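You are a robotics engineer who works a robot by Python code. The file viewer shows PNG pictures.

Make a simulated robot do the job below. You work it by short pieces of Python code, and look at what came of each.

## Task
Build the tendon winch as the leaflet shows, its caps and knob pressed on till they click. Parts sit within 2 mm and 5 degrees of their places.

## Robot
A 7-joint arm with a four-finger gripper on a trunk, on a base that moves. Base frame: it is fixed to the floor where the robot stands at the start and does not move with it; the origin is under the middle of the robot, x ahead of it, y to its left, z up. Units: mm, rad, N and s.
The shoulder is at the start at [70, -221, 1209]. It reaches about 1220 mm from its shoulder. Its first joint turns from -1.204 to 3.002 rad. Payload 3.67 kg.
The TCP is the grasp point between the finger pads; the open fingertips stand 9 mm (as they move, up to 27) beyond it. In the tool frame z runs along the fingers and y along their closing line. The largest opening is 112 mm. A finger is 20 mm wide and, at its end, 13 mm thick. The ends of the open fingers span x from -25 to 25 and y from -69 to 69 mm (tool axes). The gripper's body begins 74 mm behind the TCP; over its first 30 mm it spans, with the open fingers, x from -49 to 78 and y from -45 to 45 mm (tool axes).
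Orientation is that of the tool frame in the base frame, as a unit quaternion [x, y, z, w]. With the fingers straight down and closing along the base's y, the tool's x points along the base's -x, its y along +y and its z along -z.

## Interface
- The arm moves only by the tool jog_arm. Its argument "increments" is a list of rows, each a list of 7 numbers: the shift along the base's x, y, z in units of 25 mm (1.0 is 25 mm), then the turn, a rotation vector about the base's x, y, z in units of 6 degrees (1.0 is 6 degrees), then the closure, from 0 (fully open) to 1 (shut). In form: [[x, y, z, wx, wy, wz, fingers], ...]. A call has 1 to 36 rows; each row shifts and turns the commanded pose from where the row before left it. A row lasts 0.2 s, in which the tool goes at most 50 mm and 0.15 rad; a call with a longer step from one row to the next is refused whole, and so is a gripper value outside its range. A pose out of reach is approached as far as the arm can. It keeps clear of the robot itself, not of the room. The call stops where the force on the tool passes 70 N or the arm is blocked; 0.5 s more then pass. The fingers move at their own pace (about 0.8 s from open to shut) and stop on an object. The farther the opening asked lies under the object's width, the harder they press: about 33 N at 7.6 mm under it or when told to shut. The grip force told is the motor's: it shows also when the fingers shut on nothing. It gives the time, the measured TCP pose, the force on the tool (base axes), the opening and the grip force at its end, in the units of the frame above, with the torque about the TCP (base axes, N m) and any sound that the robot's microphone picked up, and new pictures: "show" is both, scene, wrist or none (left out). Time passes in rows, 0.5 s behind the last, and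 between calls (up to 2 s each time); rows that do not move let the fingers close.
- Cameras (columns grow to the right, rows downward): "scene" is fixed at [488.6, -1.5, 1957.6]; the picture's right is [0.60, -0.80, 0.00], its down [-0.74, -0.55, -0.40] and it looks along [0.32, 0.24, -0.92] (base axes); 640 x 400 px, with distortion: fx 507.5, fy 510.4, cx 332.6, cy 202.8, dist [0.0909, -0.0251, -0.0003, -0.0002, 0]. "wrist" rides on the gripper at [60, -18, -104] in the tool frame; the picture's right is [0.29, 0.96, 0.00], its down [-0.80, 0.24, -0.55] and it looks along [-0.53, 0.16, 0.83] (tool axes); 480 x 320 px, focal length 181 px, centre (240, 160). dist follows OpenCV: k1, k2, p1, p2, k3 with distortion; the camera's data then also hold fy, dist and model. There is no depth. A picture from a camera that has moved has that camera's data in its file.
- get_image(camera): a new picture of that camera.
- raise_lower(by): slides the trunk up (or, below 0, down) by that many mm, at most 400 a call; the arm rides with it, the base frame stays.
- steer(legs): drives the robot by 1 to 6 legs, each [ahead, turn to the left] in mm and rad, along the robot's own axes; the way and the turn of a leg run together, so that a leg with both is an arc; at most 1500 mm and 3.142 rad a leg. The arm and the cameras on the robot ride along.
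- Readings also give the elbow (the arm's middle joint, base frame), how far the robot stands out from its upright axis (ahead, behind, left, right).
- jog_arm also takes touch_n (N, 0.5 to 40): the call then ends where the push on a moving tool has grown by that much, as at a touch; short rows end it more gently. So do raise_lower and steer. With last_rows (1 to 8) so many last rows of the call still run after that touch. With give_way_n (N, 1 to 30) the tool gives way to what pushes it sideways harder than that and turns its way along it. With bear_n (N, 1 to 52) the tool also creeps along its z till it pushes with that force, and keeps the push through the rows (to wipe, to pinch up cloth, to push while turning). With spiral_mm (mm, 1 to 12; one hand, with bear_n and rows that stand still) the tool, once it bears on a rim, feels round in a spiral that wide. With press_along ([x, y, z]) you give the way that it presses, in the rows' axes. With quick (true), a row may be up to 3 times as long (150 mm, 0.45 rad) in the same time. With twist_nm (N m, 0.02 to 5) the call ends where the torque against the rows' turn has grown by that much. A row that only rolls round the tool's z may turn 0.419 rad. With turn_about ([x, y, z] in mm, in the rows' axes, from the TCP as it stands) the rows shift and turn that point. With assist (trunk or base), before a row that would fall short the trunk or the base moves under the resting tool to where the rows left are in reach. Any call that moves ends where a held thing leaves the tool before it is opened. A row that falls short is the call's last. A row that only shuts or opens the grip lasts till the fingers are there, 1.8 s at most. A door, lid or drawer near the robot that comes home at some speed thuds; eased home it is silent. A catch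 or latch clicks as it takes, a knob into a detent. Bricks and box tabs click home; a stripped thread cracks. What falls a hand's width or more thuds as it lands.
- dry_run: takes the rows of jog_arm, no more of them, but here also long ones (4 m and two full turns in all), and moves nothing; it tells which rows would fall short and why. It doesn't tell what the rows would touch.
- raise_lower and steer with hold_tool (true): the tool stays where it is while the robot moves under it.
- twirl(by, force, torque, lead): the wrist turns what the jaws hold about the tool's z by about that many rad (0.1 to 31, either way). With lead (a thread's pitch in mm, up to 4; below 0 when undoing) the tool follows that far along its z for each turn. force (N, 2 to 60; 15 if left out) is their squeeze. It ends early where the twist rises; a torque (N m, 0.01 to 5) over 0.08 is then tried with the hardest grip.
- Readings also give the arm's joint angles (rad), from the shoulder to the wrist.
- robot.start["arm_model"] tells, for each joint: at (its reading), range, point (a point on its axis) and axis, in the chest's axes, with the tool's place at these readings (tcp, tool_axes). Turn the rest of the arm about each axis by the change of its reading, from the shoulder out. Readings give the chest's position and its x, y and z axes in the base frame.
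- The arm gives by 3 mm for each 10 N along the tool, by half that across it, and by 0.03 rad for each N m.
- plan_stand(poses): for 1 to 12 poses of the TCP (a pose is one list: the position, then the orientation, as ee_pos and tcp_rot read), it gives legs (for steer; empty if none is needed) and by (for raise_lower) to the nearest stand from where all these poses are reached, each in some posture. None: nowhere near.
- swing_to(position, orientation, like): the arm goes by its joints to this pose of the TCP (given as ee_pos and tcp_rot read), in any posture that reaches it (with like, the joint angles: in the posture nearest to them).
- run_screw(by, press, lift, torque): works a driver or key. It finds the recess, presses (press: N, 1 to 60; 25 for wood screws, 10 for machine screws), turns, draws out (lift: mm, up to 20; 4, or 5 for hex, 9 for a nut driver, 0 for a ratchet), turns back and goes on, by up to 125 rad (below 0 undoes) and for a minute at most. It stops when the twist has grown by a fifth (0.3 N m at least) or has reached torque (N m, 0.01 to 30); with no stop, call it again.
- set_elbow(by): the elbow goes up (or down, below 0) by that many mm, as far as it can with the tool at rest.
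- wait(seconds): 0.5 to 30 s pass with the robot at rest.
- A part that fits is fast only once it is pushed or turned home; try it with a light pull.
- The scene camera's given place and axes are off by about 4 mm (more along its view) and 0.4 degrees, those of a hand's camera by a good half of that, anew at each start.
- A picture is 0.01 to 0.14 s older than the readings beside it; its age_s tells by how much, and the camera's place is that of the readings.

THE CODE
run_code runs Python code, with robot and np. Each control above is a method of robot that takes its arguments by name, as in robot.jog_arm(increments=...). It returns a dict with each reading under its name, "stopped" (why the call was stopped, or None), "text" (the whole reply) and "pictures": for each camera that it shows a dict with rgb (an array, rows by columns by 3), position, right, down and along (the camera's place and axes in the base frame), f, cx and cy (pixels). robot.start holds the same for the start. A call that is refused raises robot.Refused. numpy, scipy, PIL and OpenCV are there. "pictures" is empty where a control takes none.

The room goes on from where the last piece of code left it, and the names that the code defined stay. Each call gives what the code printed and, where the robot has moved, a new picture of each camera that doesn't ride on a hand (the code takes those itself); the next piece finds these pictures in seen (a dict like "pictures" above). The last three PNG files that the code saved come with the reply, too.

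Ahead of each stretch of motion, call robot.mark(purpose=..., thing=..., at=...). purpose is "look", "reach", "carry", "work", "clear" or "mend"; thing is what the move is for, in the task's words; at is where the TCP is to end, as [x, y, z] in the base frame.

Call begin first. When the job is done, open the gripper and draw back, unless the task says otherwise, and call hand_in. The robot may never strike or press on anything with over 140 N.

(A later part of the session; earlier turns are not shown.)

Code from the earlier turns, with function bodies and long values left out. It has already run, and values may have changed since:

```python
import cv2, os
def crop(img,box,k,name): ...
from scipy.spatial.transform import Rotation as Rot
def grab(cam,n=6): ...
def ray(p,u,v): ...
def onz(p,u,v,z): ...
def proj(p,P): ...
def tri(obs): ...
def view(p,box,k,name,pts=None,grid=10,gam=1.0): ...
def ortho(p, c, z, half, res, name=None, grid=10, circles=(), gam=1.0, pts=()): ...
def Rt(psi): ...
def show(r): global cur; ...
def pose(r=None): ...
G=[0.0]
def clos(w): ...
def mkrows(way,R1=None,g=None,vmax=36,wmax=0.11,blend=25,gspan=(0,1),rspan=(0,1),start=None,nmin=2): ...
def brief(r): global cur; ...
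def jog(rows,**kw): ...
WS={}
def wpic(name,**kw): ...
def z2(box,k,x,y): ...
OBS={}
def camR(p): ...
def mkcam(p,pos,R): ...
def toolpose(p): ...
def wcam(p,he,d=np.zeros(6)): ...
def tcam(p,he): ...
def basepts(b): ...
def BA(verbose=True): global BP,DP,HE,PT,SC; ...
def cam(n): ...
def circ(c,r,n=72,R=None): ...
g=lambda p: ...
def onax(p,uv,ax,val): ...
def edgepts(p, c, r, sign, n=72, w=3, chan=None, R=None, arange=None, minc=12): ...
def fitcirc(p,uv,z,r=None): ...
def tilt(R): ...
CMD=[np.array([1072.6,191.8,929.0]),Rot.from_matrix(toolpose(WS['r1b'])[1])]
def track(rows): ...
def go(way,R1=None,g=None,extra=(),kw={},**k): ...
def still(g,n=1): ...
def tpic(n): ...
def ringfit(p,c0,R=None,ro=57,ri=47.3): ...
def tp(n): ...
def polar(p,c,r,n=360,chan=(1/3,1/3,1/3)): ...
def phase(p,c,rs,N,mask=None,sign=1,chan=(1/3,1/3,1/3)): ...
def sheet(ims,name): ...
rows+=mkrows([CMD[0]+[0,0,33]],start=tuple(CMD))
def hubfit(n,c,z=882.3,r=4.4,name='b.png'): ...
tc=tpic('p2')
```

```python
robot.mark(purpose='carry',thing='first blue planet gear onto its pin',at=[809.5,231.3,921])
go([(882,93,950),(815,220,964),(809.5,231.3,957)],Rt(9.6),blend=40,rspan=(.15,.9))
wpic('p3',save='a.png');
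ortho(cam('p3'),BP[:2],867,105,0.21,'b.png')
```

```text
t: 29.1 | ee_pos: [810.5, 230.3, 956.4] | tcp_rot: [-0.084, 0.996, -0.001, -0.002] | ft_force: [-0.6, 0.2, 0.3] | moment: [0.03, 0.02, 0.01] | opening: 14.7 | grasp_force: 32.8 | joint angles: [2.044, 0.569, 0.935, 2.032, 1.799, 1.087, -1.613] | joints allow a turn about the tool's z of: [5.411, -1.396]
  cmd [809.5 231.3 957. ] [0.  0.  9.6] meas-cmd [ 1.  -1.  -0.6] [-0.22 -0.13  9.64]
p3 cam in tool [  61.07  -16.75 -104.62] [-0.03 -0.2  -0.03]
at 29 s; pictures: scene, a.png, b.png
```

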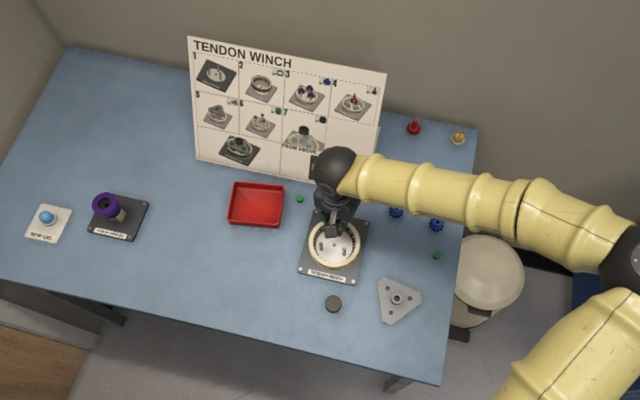

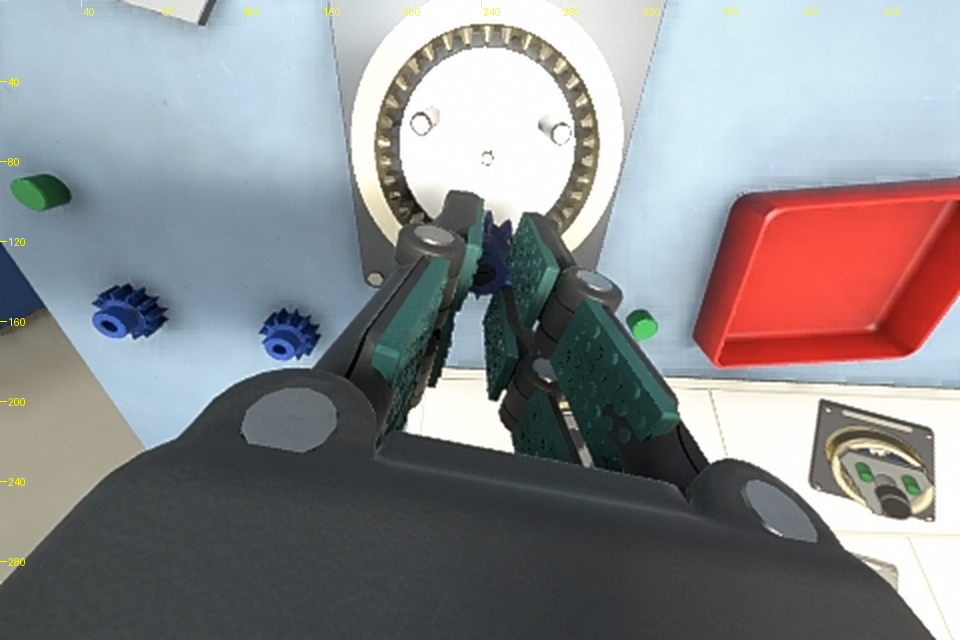

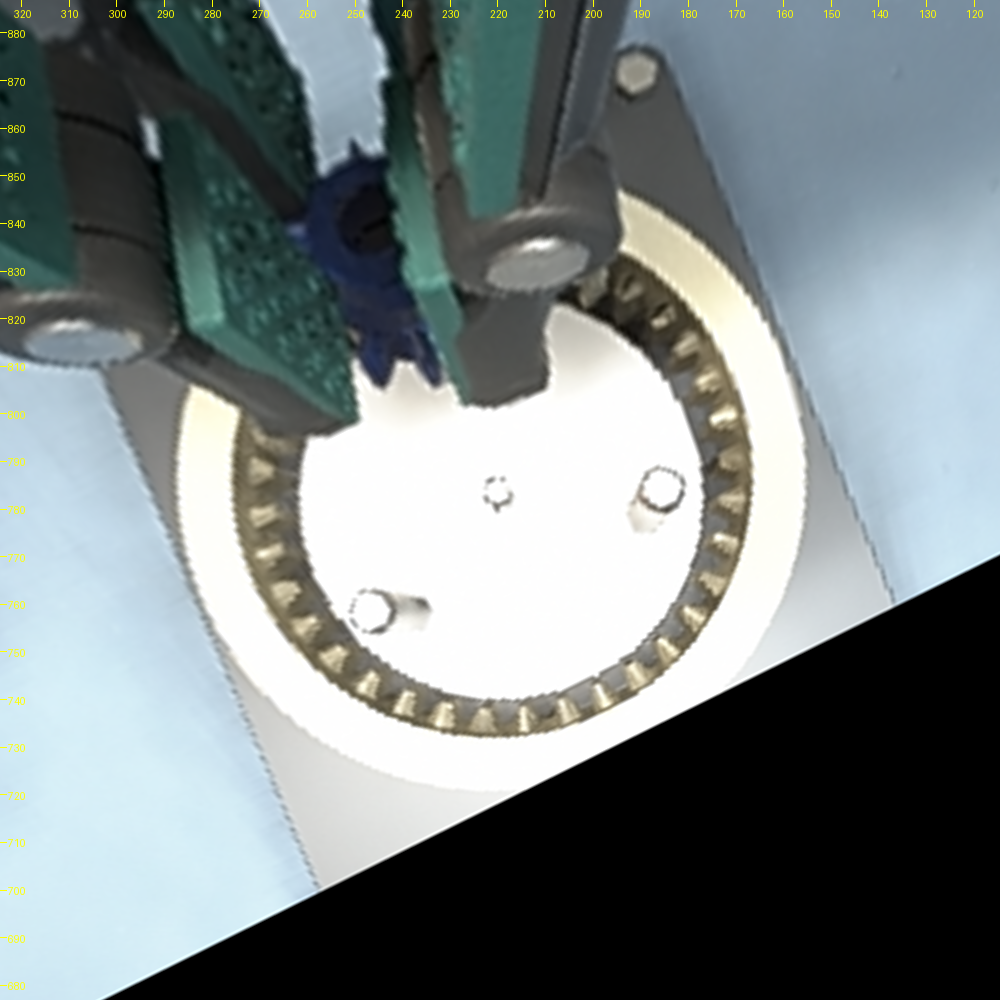

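```python
def darkring(p,c,r=3.9,w=2.0,chan=(1/3,1/3,1/3)):
    # centre of a pin top: bright disc with a dark rim
    best=[];img=np.asarray(p['rgb'],np.float32)@np.array(chan,np.float32)
    def sc(x,y):
        f=lambda rr:cv2.remap(img,*[a[None].astype(np.float32) for a in proj(p,circ([x,y,c[2]],rr,48)).T],cv2.INTER_CUBIC)[0]
        return np.mean(np.sqrt(np.clip(f(r-1.3)-f(r),0,None)+1))
    for x in np.arange(-w,w+.01,.1):
        for y in np.arange(-w,w+.01,.1): best.append((sc(c[0]+x,c[1]+y),x,y))
    s,x,y=max(best); return tuple(proj(p,[c[0]+x,c[1]+y,c[2]])[0].round(2)),(round(x,2),round(y,2),round(float(s),1))
def addobs(n,keys,name='b.png',rad={}):
    OBS.setdefault(n,{});fs=[]
    for k in keys:
        r=rad.get(k,dict(stub=2.4).get(k,4.6 if k[0]=='b' else 3.9))
        uv,info=darkring(cam(n),PT[k],r); OBS[n][k]=uv; print(k,[float(a) for a in uv],[float(a) for a in info])
        ortho(cam(n),PT[k],PT[k][2],10,.08,f'/tmp/v/{k}.jpg',circles=[(PT[k][0]+info[0],PT[k][1]+info[1],r)],grid=100);fs.append(f'/tmp/v/{k}.jpg')
    sheet(fs,name)
def ringloc(n,masks=((110,150),(160,200),(200,240),(250,290))):
    p=cam(n); uv=edgepts(p,[*BP[:2],892.7],47.3,1,w=2,minc=25); f=fitcirc(p,uv,892.7); print('ring',f,[phase(p,[*f[0][:2],884.5],(44,45,46),36,m) for m in masks])
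    return f[0]
addobs('p3',['pinL','pinR','stub','bFR'])
BA(False); t,R=tp('p3'); print(t,tilt(R),'bottom',t+R@[0,0,43],PT['pinF'],DP['p3'].round(2)); ringloc('p3')
print(fitcirc(cam('p3'),edgepts(cam('p3'),[*BP[:2],870],41.6,-1,w=2,minc=20),870))
```

```text
pinL [280.29, 67.04] [0.3, -0.4, 6.1]
pinR [209.96, 61.95] [0.1, -0.4, 6.7]
stub [243.32, 78.83] [-0.1, -0.5, 7.4]
bFR [187.21, 139.19] [0.4, -0.7, 8.4]
cost 36.94359044222717 he [-2.31 -0.81  2.66 -0.02 -0.05 -0.06] [0.5  0.33 1.   0.1  0.13 0.09] 
s [-2.73  1.32  3.66  0.17 -0.01 -0.09] 
b [781.95 219.5   22.93 869.48  59.89  70.04  70.03  29.99 908.43 878.77] [0.45 0.3  0.11 1.1  0.18 0.32 0.25 0.12 1.06 1.16] 
fg [25.26  5.18 56.51  8.79]
{'bNR': [740.8, 137.1, 869.5], 'bNL': [694.1, 247.4, 869.5], 'bFR': [869.8, 191.6, 869.5], 'bFL': [823.1, 301.9, 869.5], 'pinF': [809.6, 231.2, 908.4], 'pinL': [758.0, 237.6, 908.4], 'pinR': [778.3, 189.7, 908.4], 'stub': [782.0, 219.5, 878.8], 'b1': [936.3, 154.3, 880.9], 'b2': [962.9, 60.5, 882.3], 'b3': [882.6, 91.8, 882.4], 'g1': [825.3, 351.9, 874.9], 'g3': [901.0, 20.9, 872.1]}
[809.66292989 230.99347512 957.1579078 ] [-0.09 -0.04  9.64] bottom [809.59296968 230.96078846 914.15797714] [809.57501798 231.18091638 908.43052191] [-0.11  0.32 -0.03  0.03  0.01  0.02]
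ring (array([782.55, 219.15,  47.29]), 54, 0.06) [(7.1, 28.1), (7.0, 24.1), (6.3, 23.7), (6.3, 23.7)]
(array([781.87, 219.45,  41.66]), 57, 0.15)
at 29 s; pictures: b.png
```

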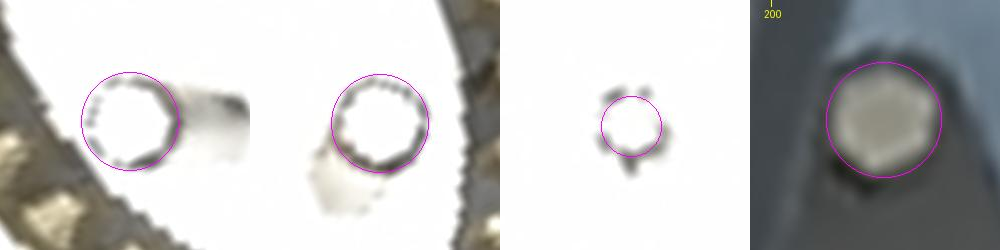

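```python
def descend(dxy,dz,step=3.0,touch=5,drot=0,nlat=1,**kw):
    n=int(np.ceil(abs(dz)/step))
    rows=[[dxy[0]/25/nlat*(i<nlat),dxy[1]/25/nlat*(i<nlat),dz/n/25,0,0,drot/6/nlat*(i<nlat),G[0]] for i in range(n)]
    r=jog(rows,touch_n=touch,**kw); track(rows)
    if r['stopped']: CMD[0][2]=r['ee_pos'][2]
    print('  cmd',CMD[0].round(1),tilt(CMD[1]))
    return r
descend((0,0.2),-36)
wpic('p4',save='a.png');
view(WS['p4'],(200,90,290,170),10,'b.png',pts=proj(tpic('p4'),np.r_[circ([0,0,20],9,36),circ([0,0,20],4.3,24)]),gam=.7)
```

```text
t: 31.8 | ee_pos: [810.5, 231.0, 922.1] | tcp_rot: [-0.084, 0.996, -0.001, -0.003] | ft_force: [-1.4, -0.2, 0.0] | moment: [0.0, 0.03, -0.03] | opening: 14.7 | grasp_force: 33.0 | joint angles: [2.002, 0.553, 0.909, 2.025, 1.751, 1.047, -1.592] | joints allow a turn about the tool's z of: [5.411, -1.396]
  cmd [809.5 231.5 921. ] [0.  0.  9.6]
p4 cam in tool [  60.45  -19.1  -102.9 ] [-0.09 -0.19  0.06]
at 32 s; pictures: scene, a.png, b.png
```

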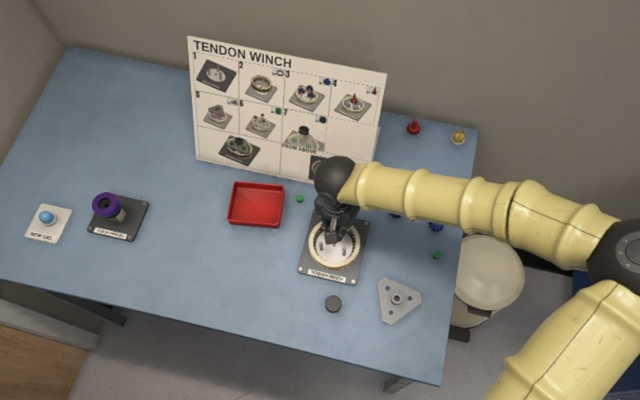

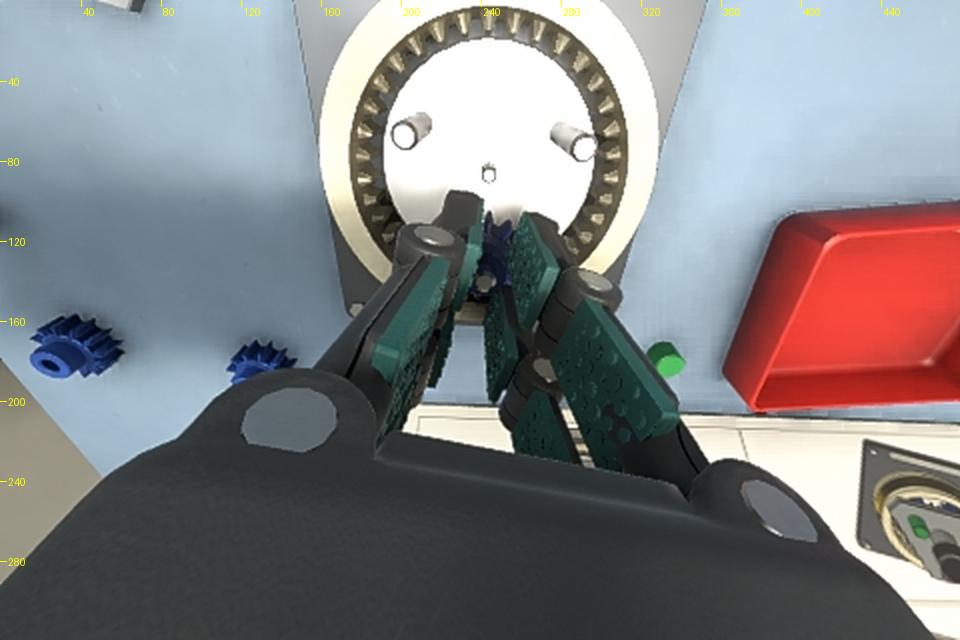

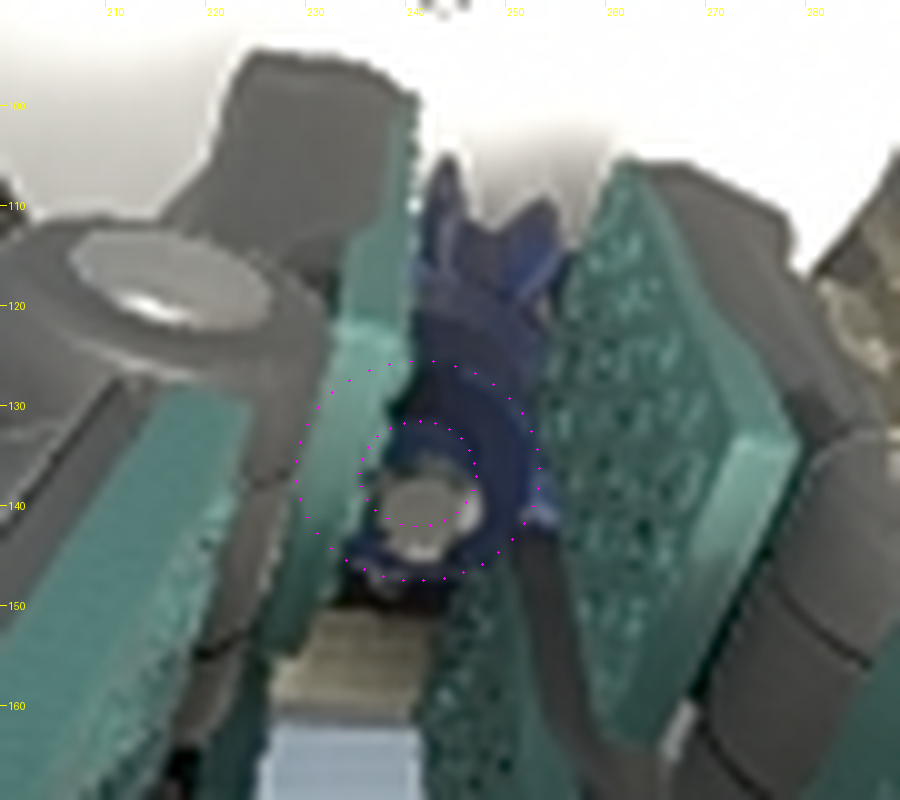

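```python
def release(thing,w,up,w2=None):
    robot.mark(purpose='clear',thing=thing,at=(CMD[0]+[0,0,up]).round(1).tolist())
    rows=still(clos(w),1); G[0]=clos(w)
    rows+=mkrows([CMD[0]+[0,0,up]],start=tuple(CMD),g=None if w2 is None else clos(w2),gspan=(.3,1))
    r=jog(rows);track(rows)
release('first blue planet gear',26,26,44)
wpic('p5',save='a.png'); ringloc('p5')
def planetcheck(n,k,name='b.png'):
    c=PT[k]; p=cam(n)
    print(k,phase(p,[*c[:2],883.3],(13.5,14.5,15.5),12,chan=(0,0,1)),phase(p,[*c[:2],879],(14,15,16),12,chan=(-1,0,1)))
    ortho(p,c,893,28,0.08,name,circles=[(*c[:2],9)],gam=.7)
planetcheck('p5','pinF')
```

```text
t: 33.2 | ee_pos: [810.8, 230.6, 947.9] | tcp_rot: [-0.084, 0.996, 0.0, -0.002] | ft_force: [-0.4, 0.5, 0.7] | moment: [0.02, -0.01, 0.01] | opening: 43.9 | grasp_force: 0.1 | joint angles: [2.035, 0.567, 0.927, 2.032, 1.785, 1.073, -1.607] | joints allow a turn about the tool's z of: [5.411, -1.396]
p5 cam in tool [  60.28  -19.21 -103.67] [-0.1  -0.14 -0.09]
ring (array([783.54, 218.93,  47.63]), 63, 0.11) [(7.2, 28.8), (6.9, 24.3), (6.7, 21.4), (6.7, 23.1)]
pinF (9.7, 8.5) (17.7, 3.5)
at 33 s; pictures: scene, a.png, b.png
```

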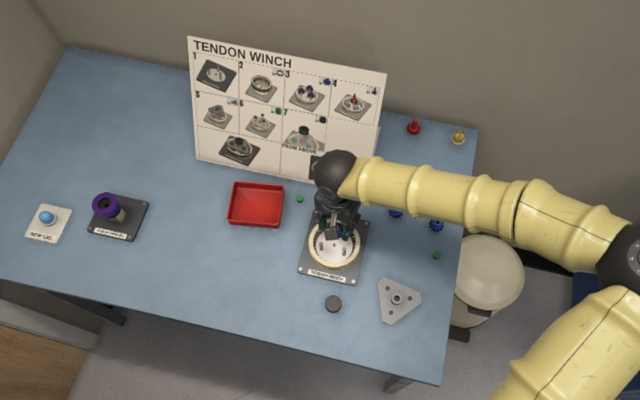

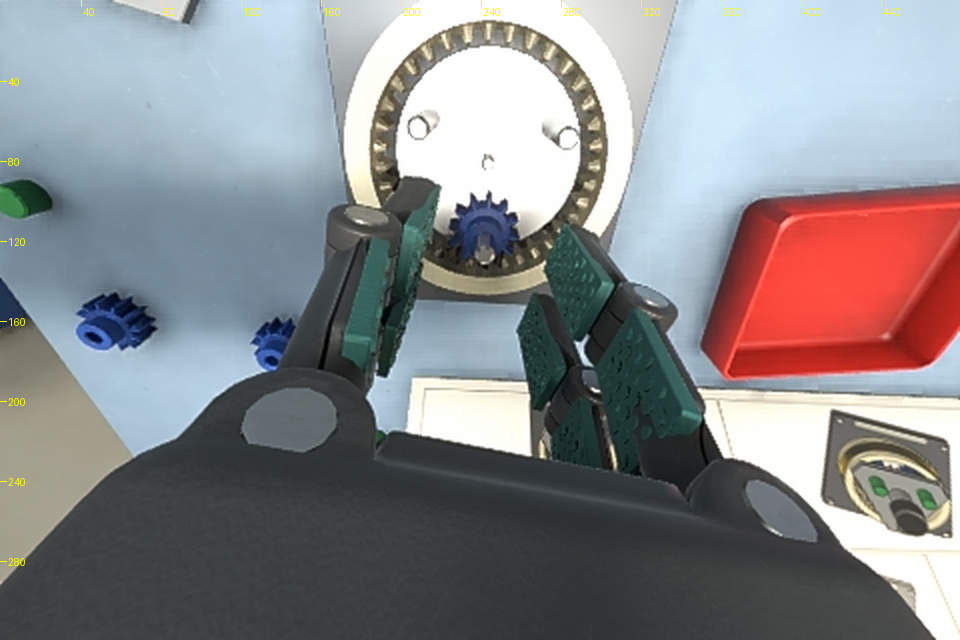

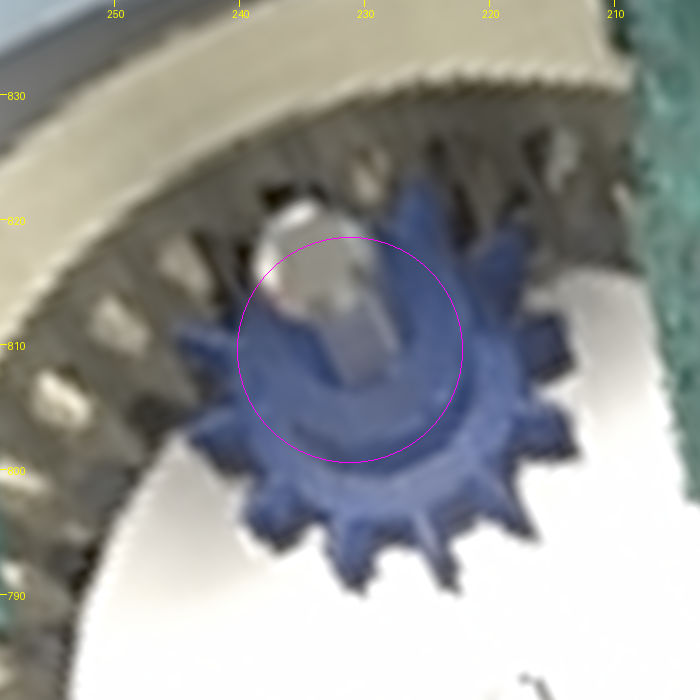

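```python
addobs('p5',['pinL','pinR','stub'],name='/tmp/v/x.jpg'); addobs('p4',['pinL','pinR','stub'],name='/tmp/v/x.jpg'); BA(False)
c=PT['pinF']
def teeth(c,z,ph,r=17.3): a=np.radians(ph+30*np.arange(12)); return np.c_[c[0]+r*np.cos(a),c[1]+r*np.sin(a),z+0*a]
view(WS['p5'],(215,85,270,145),14,'c.png',pts=proj(cam('p5'),np.r_[circ([*c[:2],893.3],9,36),circ([*c[:2],883.3],9,36),teeth(c,870,17)]),gam=.7)
robot.mark(purpose='reach',thing='second blue planet gear',at=[962.9,60.5,902])
go([(950,75,945),(962.6,60.7,918)],blend=50)
wpic('q1',save='a.png'); c=hubfit('q1',PT['b2'])
```

```text
pinL [284.01, 69.41] [1.0, 0.1, 7.6]
pinR [208.66, 63.75] [1.0, -0.6, 6.6]
stub [243.49, 81.2] [1.0, -0.8, 7.6]
pinL [292.31, 73.8] [0.2, -0.5, 10.3]
pinR [201.64, 67.5] [0.1, -0.7, 7.8]
stub [244.02, 87.03] [0.2, -0.8, 10.5]
cost 44.252831075709196 he [-2.3  -0.79  2.72 -0.02 -0.07 -0.05] [0.49 0.32 1.   0.09 0.13 0.09] 
s [-2.5   1.35  3.07  0.18 -0.01 -0.1 ] 
b [782.21 219.37  22.88 869.52  59.85  69.97  70.08  30.07 908.31 878.46] [0.44 0.28 0.11 1.09 0.18 0.31 0.25 0.12 1.05 1.14] 
fg [25.25  5.18 56.48  8.79]
{'bNR': [740.9, 137.0, 869.5], 'bNL': [694.4, 247.3, 869.5], 'bFR': [869.9, 191.4, 869.5], 'bFL': [823.4, 301.7, 869.5], 'pinF': [809.9, 231.1, 908.3], 'pinL': [758.2, 237.5, 908.3], 'pinR': [778.5, 189.5, 908.3], 'stub': [782.2, 219.4, 878.5], 'b1': [936.4, 154.1, 881.1], 'b2': [962.9, 60.4, 882.5], 'b3': [882.7, 91.7, 882.5], 'g1': [825.5, 351.7, 875.0], 'g3': [901.1, 20.9, 872.2]}
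t: 36.1 | ee_pos: [963.5, 60.3, 919.2] | tcp_rot: [-0.084, 0.996, 0.0, -0.003] | ft_force: [-0.5, -0.2, 0.2] | moment: [0.01, 0.0, 0.0] | opening: 43.9 | grasp_force: 0.1 | joint angles: [2.039, 0.866, 0.806, 1.881, 1.761, 1.117, -2.033] | joints allow a turn about the tool's z of: [5.76, -0.873]
  cmd [962.6  60.7 918. ] [0.  0.  9.6] meas-cmd [ 0.9 -0.4  1.2] [-0.34 -0.03  9.64]
q1 cam in tool [  60.42  -18.19 -103.75] [-0.05 -0.22 -0.01]
bore (array([962.99,  60.93,   4.18]), 36, 0.11) phase (19.9, 7.7) (20.5, 11.2)
tool [963.23  60.03 919.57] [-0.2   0.05  9.6 ] cmd [962.6  60.7 918. ]
at 36 s; pictures: scene, c.png, a.png, b.png
```

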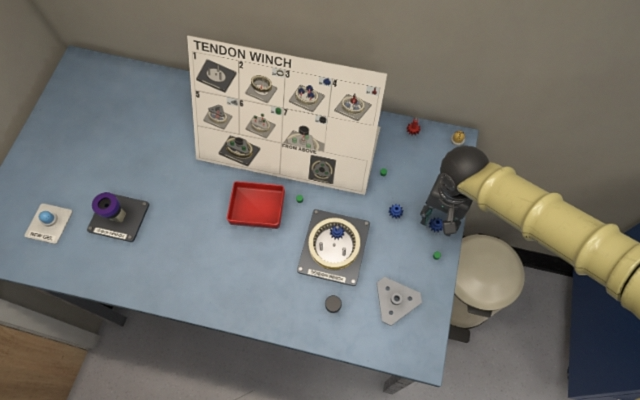

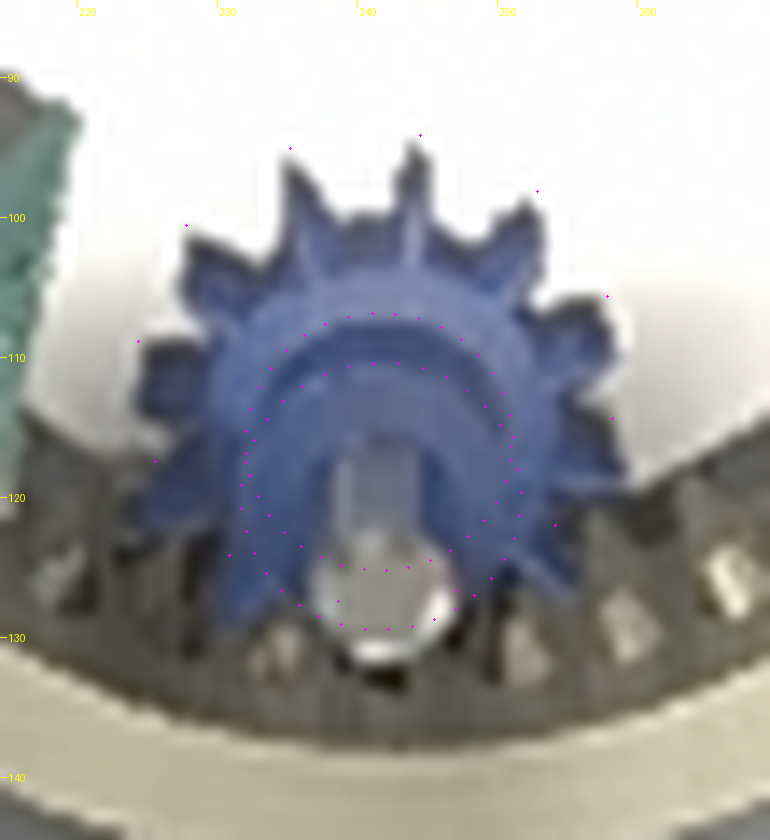

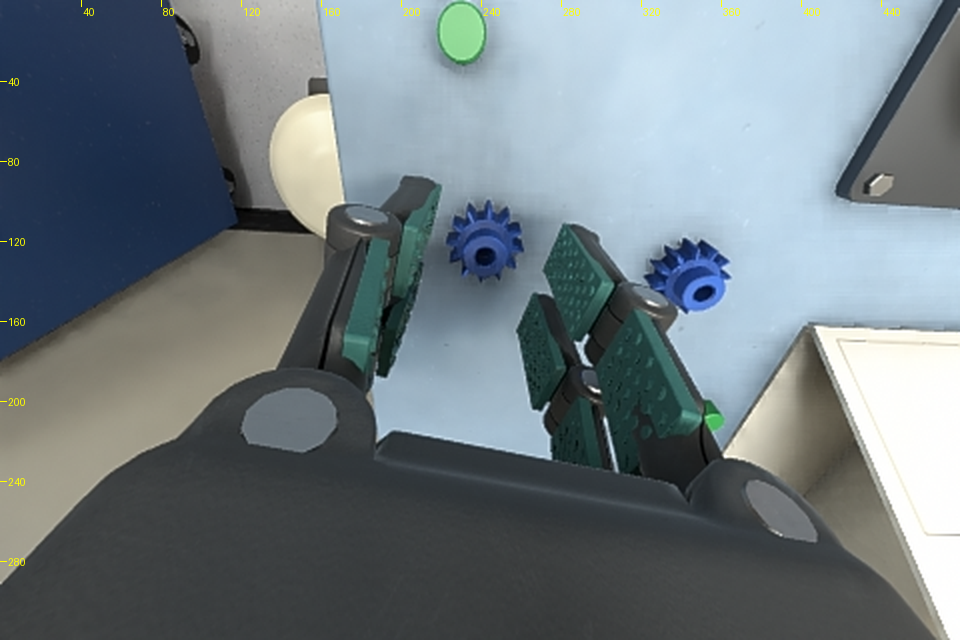

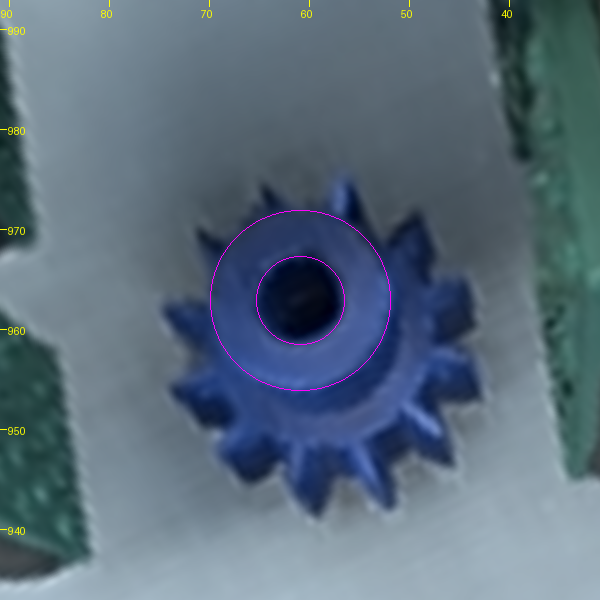

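```python
go([(962.5,61.4,901.5)],g=clos(27),extra=still(1.0,2))
assert 13.5<cur['opening']<16
robot.mark(purpose='carry',thing='second blue planet gear onto its pin',at=[758.2,237.5,921])
go([(955,68,962),(768,229,965),(757.9,237.9,957)],Rt(7.9),blend=60,rspan=(.15,.9))
wpic('q3',save='a.png');
view(WS['q3'],(200,90,290,170),6,'c.png',pts=proj(tpic('q3'),np.r_[circ([0,0,20],9,36),circ([0,0,20],4.3,24)]),gam=.7)
view(WS['q3'],(130,20,330,180),5,'b.png',pts=proj(cam('q3'),list(PT.values())))
```

```text
t: 37.5 | ee_pos: [963.0, 60.9, 903.4] | tcp_rot: [-0.083, 0.997, -0.003, -0.002] | ft_force: [-0.9, -0.4, 0.7] | mean force: [-0.09, 0.07, 0.93] | moment: [-0.01, 0.04, -0.03] | opening: 14.8 | grasp_force: 32.9 | joint angles: [2.019, 0.853, 0.798, 1.878, 1.742, 1.098, -2.021] | joints allow a turn about the tool's z of: [5.76, -0.873]
  cmd [962.5  61.4 901.5] [0.  0.  9.6] meas-cmd [ 0.5 -0.5  1.9] [-0.2  -0.36  9.52]
t: 40.5 | ee_pos: [757.5, 237.4, 958.8] | tcp_rot: [-0.069, 0.998, 0.001, 0.0] | ft_force: [0.4, 0.0, -0.1] | moment: [0.01, 0.0, -0.01] | opening: 14.8 | grasp_force: 33.0 | joint angles: [2.061, 0.532, 0.942, 2.121, 1.777, 1.058, -1.461] | joints allow a turn about the tool's z of: [5.236, -1.571]
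  cmd [757.9 237.9 957. ] [-0.   0.   7.9] meas-cmd [-0.4 -0.5  1.8] [-0.01  0.11  7.91]
q3 cam in tool [  59.49  -16.77 -102.34] [-0.19 -0.05 -0.11]
at 41 s; pictures: scene, a.png, c.png, b.png
```

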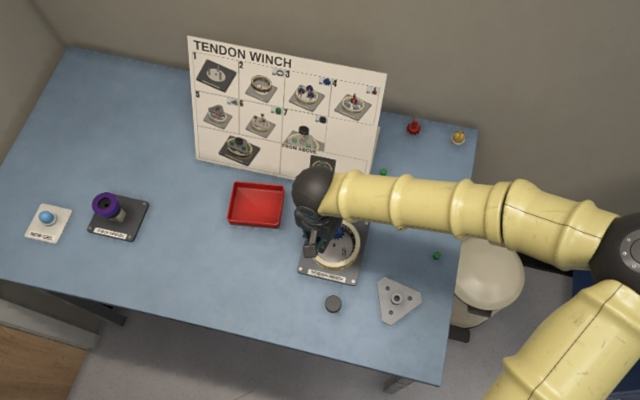

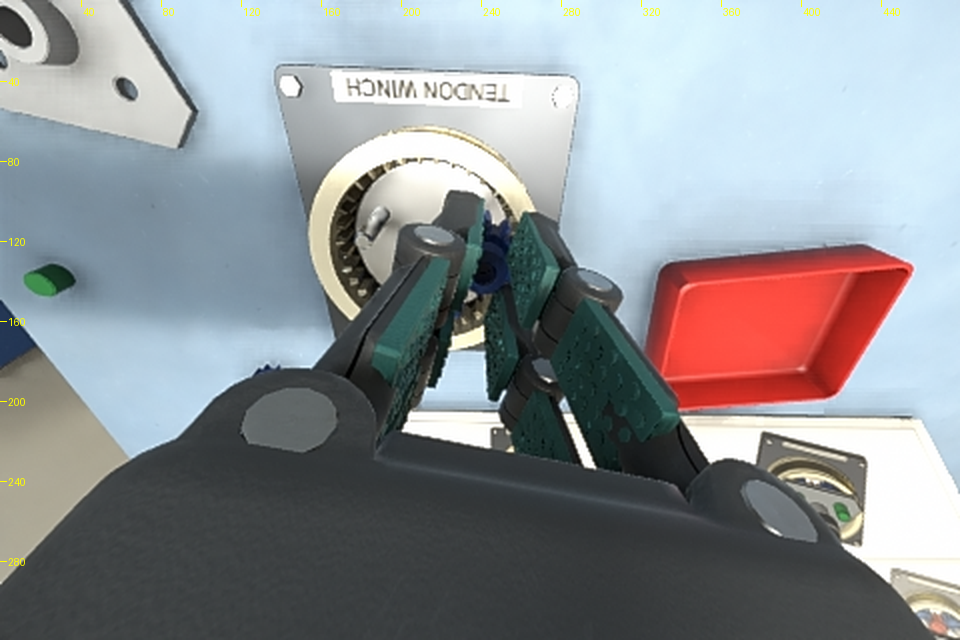

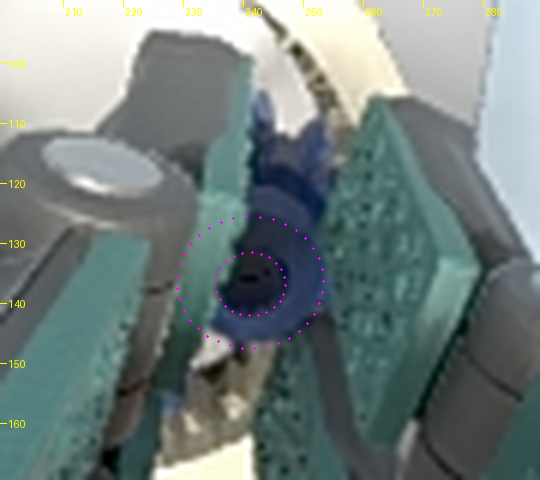

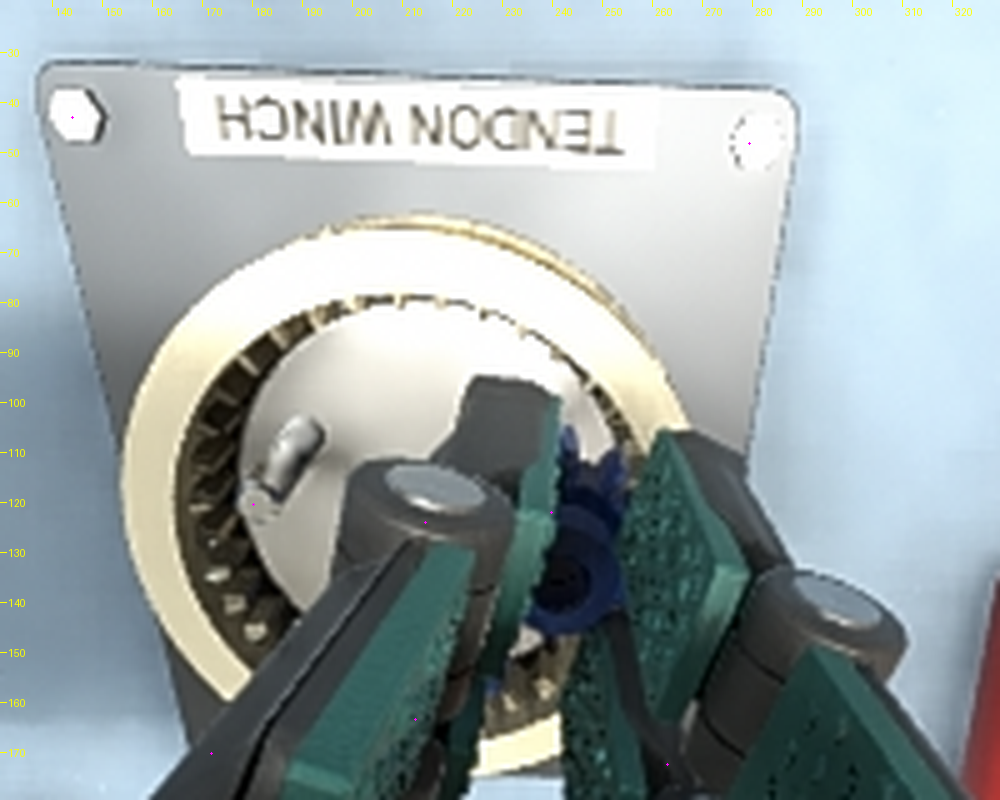

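```python
b=(130,20)
OBS['q3']=dict(bNR=z2(b,5,75,116),bNL=z2(b,5,757,141),pinR=z2(b,5,258,505))
import io,contextlib
def loc(n,h,k):
    with contextlib.redirect_stdout(io.StringIO()): BA(False)
    t,R=tp(n); bt=t+R@[0,0,h]; tgt=PT[k] if isinstance(k,str) else np.array(k)
    print('tool',t.round(2),tilt(R),'tool-cmd',(t-CMD[0]).round(2),'bottom',bt.round(2),'to target',(tgt-bt).round(2),'dp',DP[n].round(2),'he',HE.round(2))
    print('resid',(proj(cam(n),[PT[j] for j in OBS[n]])-np.array(list(OBS[n].values()))).round(1).tolist())
    return (tgt-bt)
d=loc('q3',44,'pinL'); ringloc('q3',((200,240),(240,270),(280,320)))
print(fitcirc(cam('q3'),edgepts(cam('q3'),[*BP[:2],870],41.6,-1,w=2,minc=20,arange=[(190,320)]),870,r=41.65))
```

```text
tool [757.76 237.56 958.12] [0.01 0.29 7.95] tool-cmd [-0.14 -0.34  1.12] bottom [757.77 237.78 914.12] to target [ 0.43 -0.16 -5.73] dp [ 0.37 -0.51 -0.28 -0.02 -0.05 -0.01] he [-2.29 -0.72  2.77 -0.01 -0.08 -0.03]
resid [[0.1, 0.0], [-0.3, 0.2], [-0.1, -0.2]]
ring (array([782.79, 219.36,  47.6 ]), 45, 0.1) [(6.0, 16.9), (6.0, 14.2), (5.8, 20.4)]
(array([782.11, 219.34,  41.38]), 27, 0.12)
at 41 s; pictures: none, as the robot has not moved
```

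```python
r=descend((0.4,-0.15),-37)
wpic('q4',save='a.png');
if not r['stopped']:
    release('second blue planet gear',26,26,44)
    wpic('q5',save='b.png'); ringloc('q5'); planetcheck('q5','pinL','c.png')
```

```text
t: 43.5 | ee_pos: [756.8, 238.3, 922.0] | tcp_rot: [-0.07, 0.998, -0.002, 0.0] | ft_force: [-1.3, -0.8, -0.7] | moment: [-0.03, 0.05, 0.0] | opening: 14.8 | grasp_force: 32.6 | joint angles: [2.018, 0.513, 0.911, 2.112, 1.719, 1.023, -1.435] | joints allow a turn about the tool's z of: [5.236, -1.571]
  cmd [758.3 237.8 920. ] [-0.   0.   7.9]
q4 cam in tool [  58.6   -18.31 -103.41] [-0.05 -0.16  0.01]
t: 45.2 | ee_pos: [759.1, 238.2, 946.9] | tcp_rot: [-0.07, 0.998, -0.002, 0.0] | ft_force: [0.1, -0.1, -0.6] | moment: [-0.02, 0.01, 0.01] | opening: 43.8 | grasp_force: 0.1 | joint angles: [2.051, 0.525, 0.932, 2.115, 1.761, 1.049, -1.456] | joints allow a turn about the tool's z of: [5.236, -1.571]
q5 cam in tool [  60.51  -16.83 -104.52] [-0.22 -0.08 -0.04]
ring (array([782.81, 220.05,  47.49]), 60, 0.11) [(8.0, 11.3), (8.6, 2.8), (6.3, 16.1), (8.5, 4.1)]
pinL (27.6, 4.6) (15.6, 5.6)
at 45 s; pictures: scene, a.png, b.png, c.png
```

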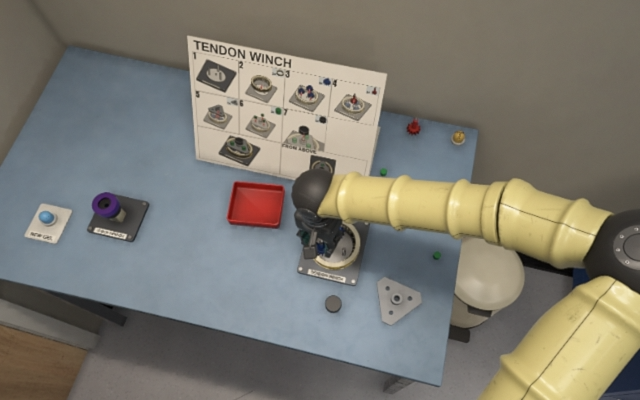

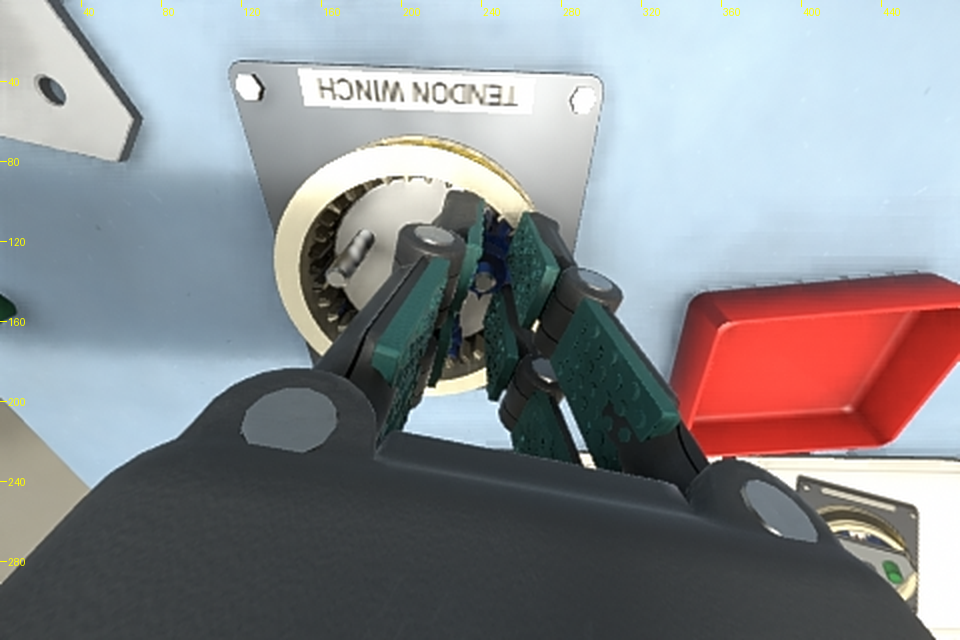

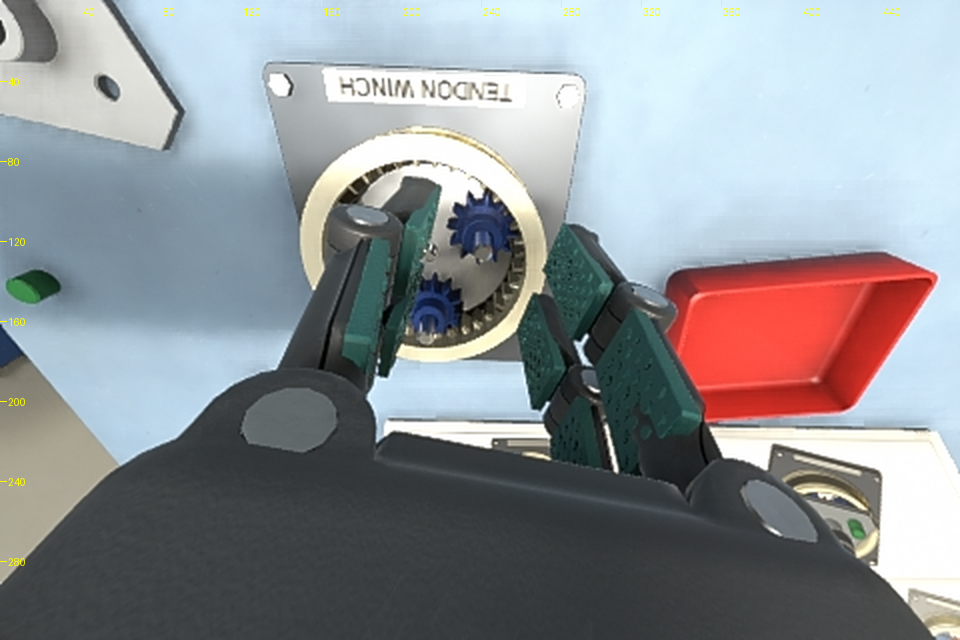

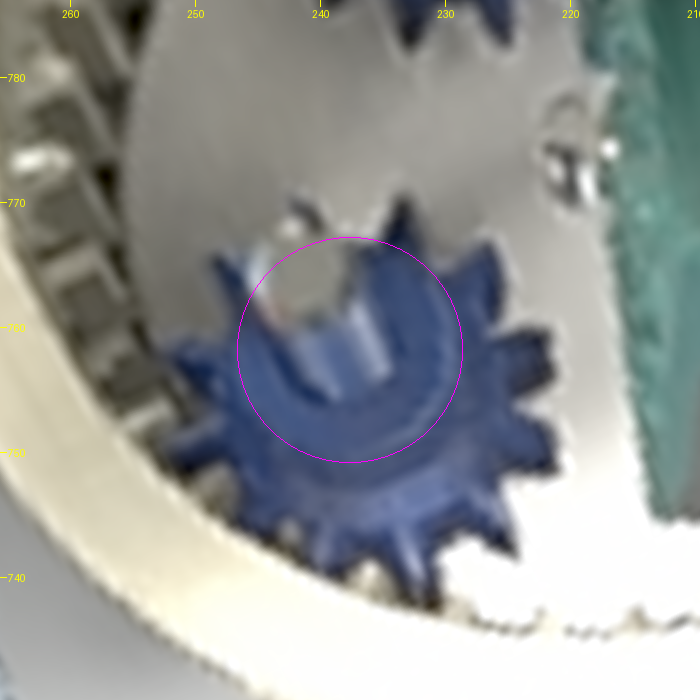

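```python
robot.mark(purpose='reach',thing='third blue planet gear',at=[936.4,154.1,902])
go([(922,160,943),(936.0,154.5,917)],blend=50)
wpic('s1',save='a.png'); c=hubfit('s1',PT['b1'])
```

```text
t: 47.2 | ee_pos: [937.9, 155.6, 917.5] | tcp_rot: [-0.07, 0.998, -0.001, -0.002] | ft_force: [0.4, 0.1, 0.1] | moment: [0.03, 0.01, 0.0] | opening: 43.8 | grasp_force: 0.1 | joint angles: [1.993, 0.7, 0.86, 1.852, 1.791, 1.089, -1.878] | joints allow a turn about the tool's z of: [5.585, -1.047]
  cmd [936.  154.5 917. ] [-0.   0.   7.9] meas-cmd [1.9 1.1 0.5] [-0.22 -0.13  8.02]
s1 cam in tool [  60.53  -18.16 -103.12] [-0.07 -0.15  0.09]
bore (array([936.22, 154.62,   4.5 ]), 36, 0.12) phase (4.3, 6.0) (6.4, 12.3)
tool [937.53 155.3  917.52] [-0.15 -0.05  7.88] cmd [936.  154.5 917. ]
at 47 s; pictures: scene, a.png, b.png
```

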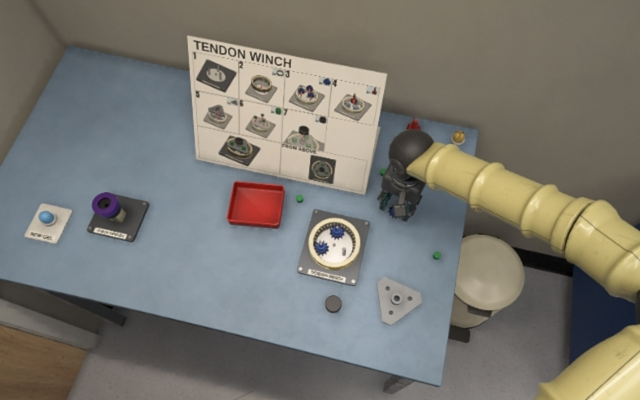

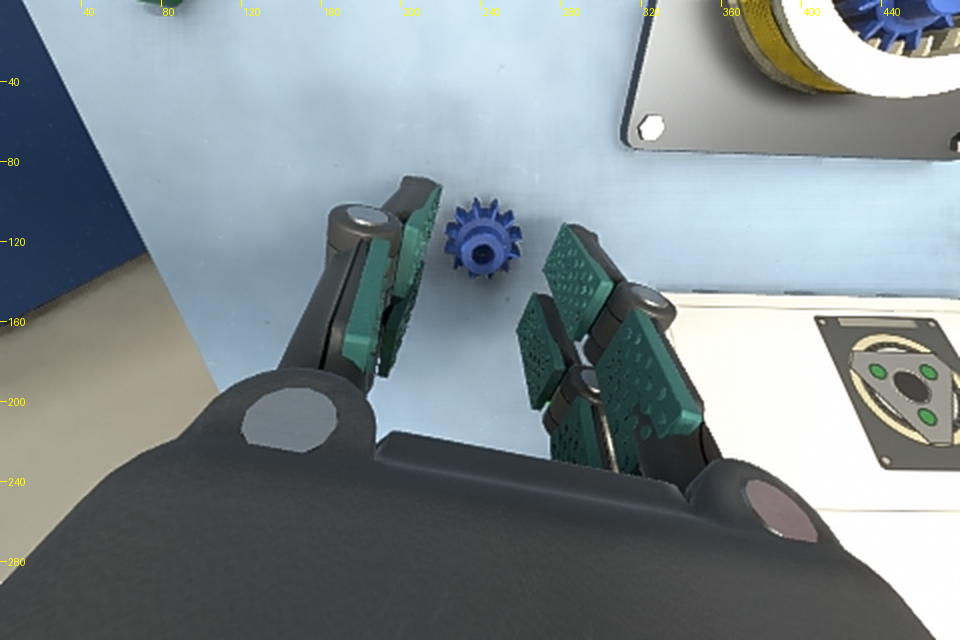

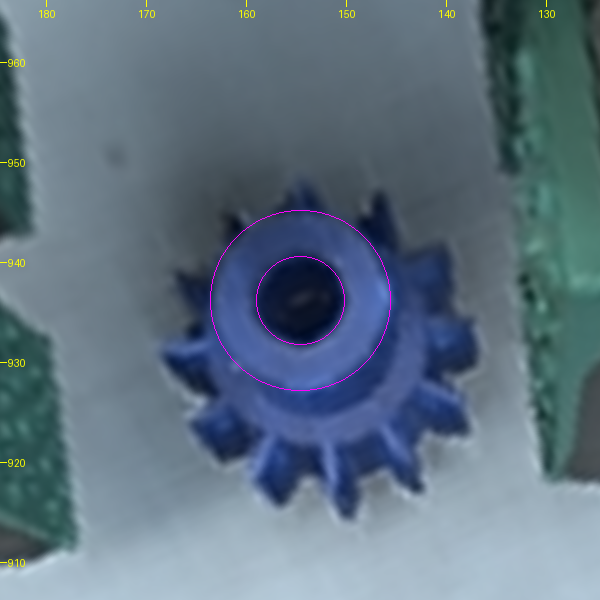

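```python
go([CMD[0]+[-1.2,-0.6,-15.2]],g=clos(27),extra=still(1.0,2))
assert 13.5<cur['opening']<16
robot.mark(purpose='carry',thing='third blue planet gear onto its pin',at=[778.5,189.5,921])
go([(930,155,958),(788,187,964),(778.3,189.7,956)],Rt(22),blend=50,rspan=(.15,.9))
wpic('s3',save='a.png');
view(WS['s3'],(200,90,290,170),6,'c.png',pts=proj(tpic('s3'),np.r_[circ([0,0,20],9,36),circ([0,0,20],4.3,24)]),gam=.7)
view(WS['s3'],(170,10,380,190),5,'b.png',pts=proj(cam('s3'),list(PT.values())))
```

```text
t: 48.7 | ee_pos: [937.2, 153.3, 903.0] | tcp_rot: [-0.07, 0.998, -0.001, -0.001] | ft_force: [0.0, 0.0, -0.6] | mean force: [-0.19, 0.22, 0.22] | moment: [-0.03, 0.02, 0.01] | opening: 14.4 | grasp_force: 32.2 | joint angles: [1.976, 0.695, 0.852, 1.852, 1.773, 1.07, -1.871] | joints allow a turn about the tool's z of: [5.585, -1.047]
  cmd [934.8 153.9 901.8] [-0.   0.   7.9] meas-cmd [ 2.4 -0.6  1.2] [-0.11 -0.12  8.02]
t: 51.1 | ee_pos: [779.8, 190.5, 958.6] | tcp_rot: [-0.192, 0.981, -0.001, -0.001] | ft_force: [-0.5, 0.0, 0.1] | moment: [-0.02, -0.02, 0.03] | opening: 14.4 | grasp_force: 32.3 | joint angles: [2.079, 0.637, 0.913, 2.15, 1.756, 1.084, -1.775] | joints allow a turn about the tool's z of: [5.585, -1.222]
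  cmd [778.3 189.7 956. ] [ 0.  0. 22.] meas-cmd [1.5 0.8 2.6] [-0.09 -0.13 22.15]
s3 cam in tool [  60.72  -17.44 -103.13] [-0.15 -0.06  0.16]
at 51 s; pictures: scene, a.png, c.png, b.png
```

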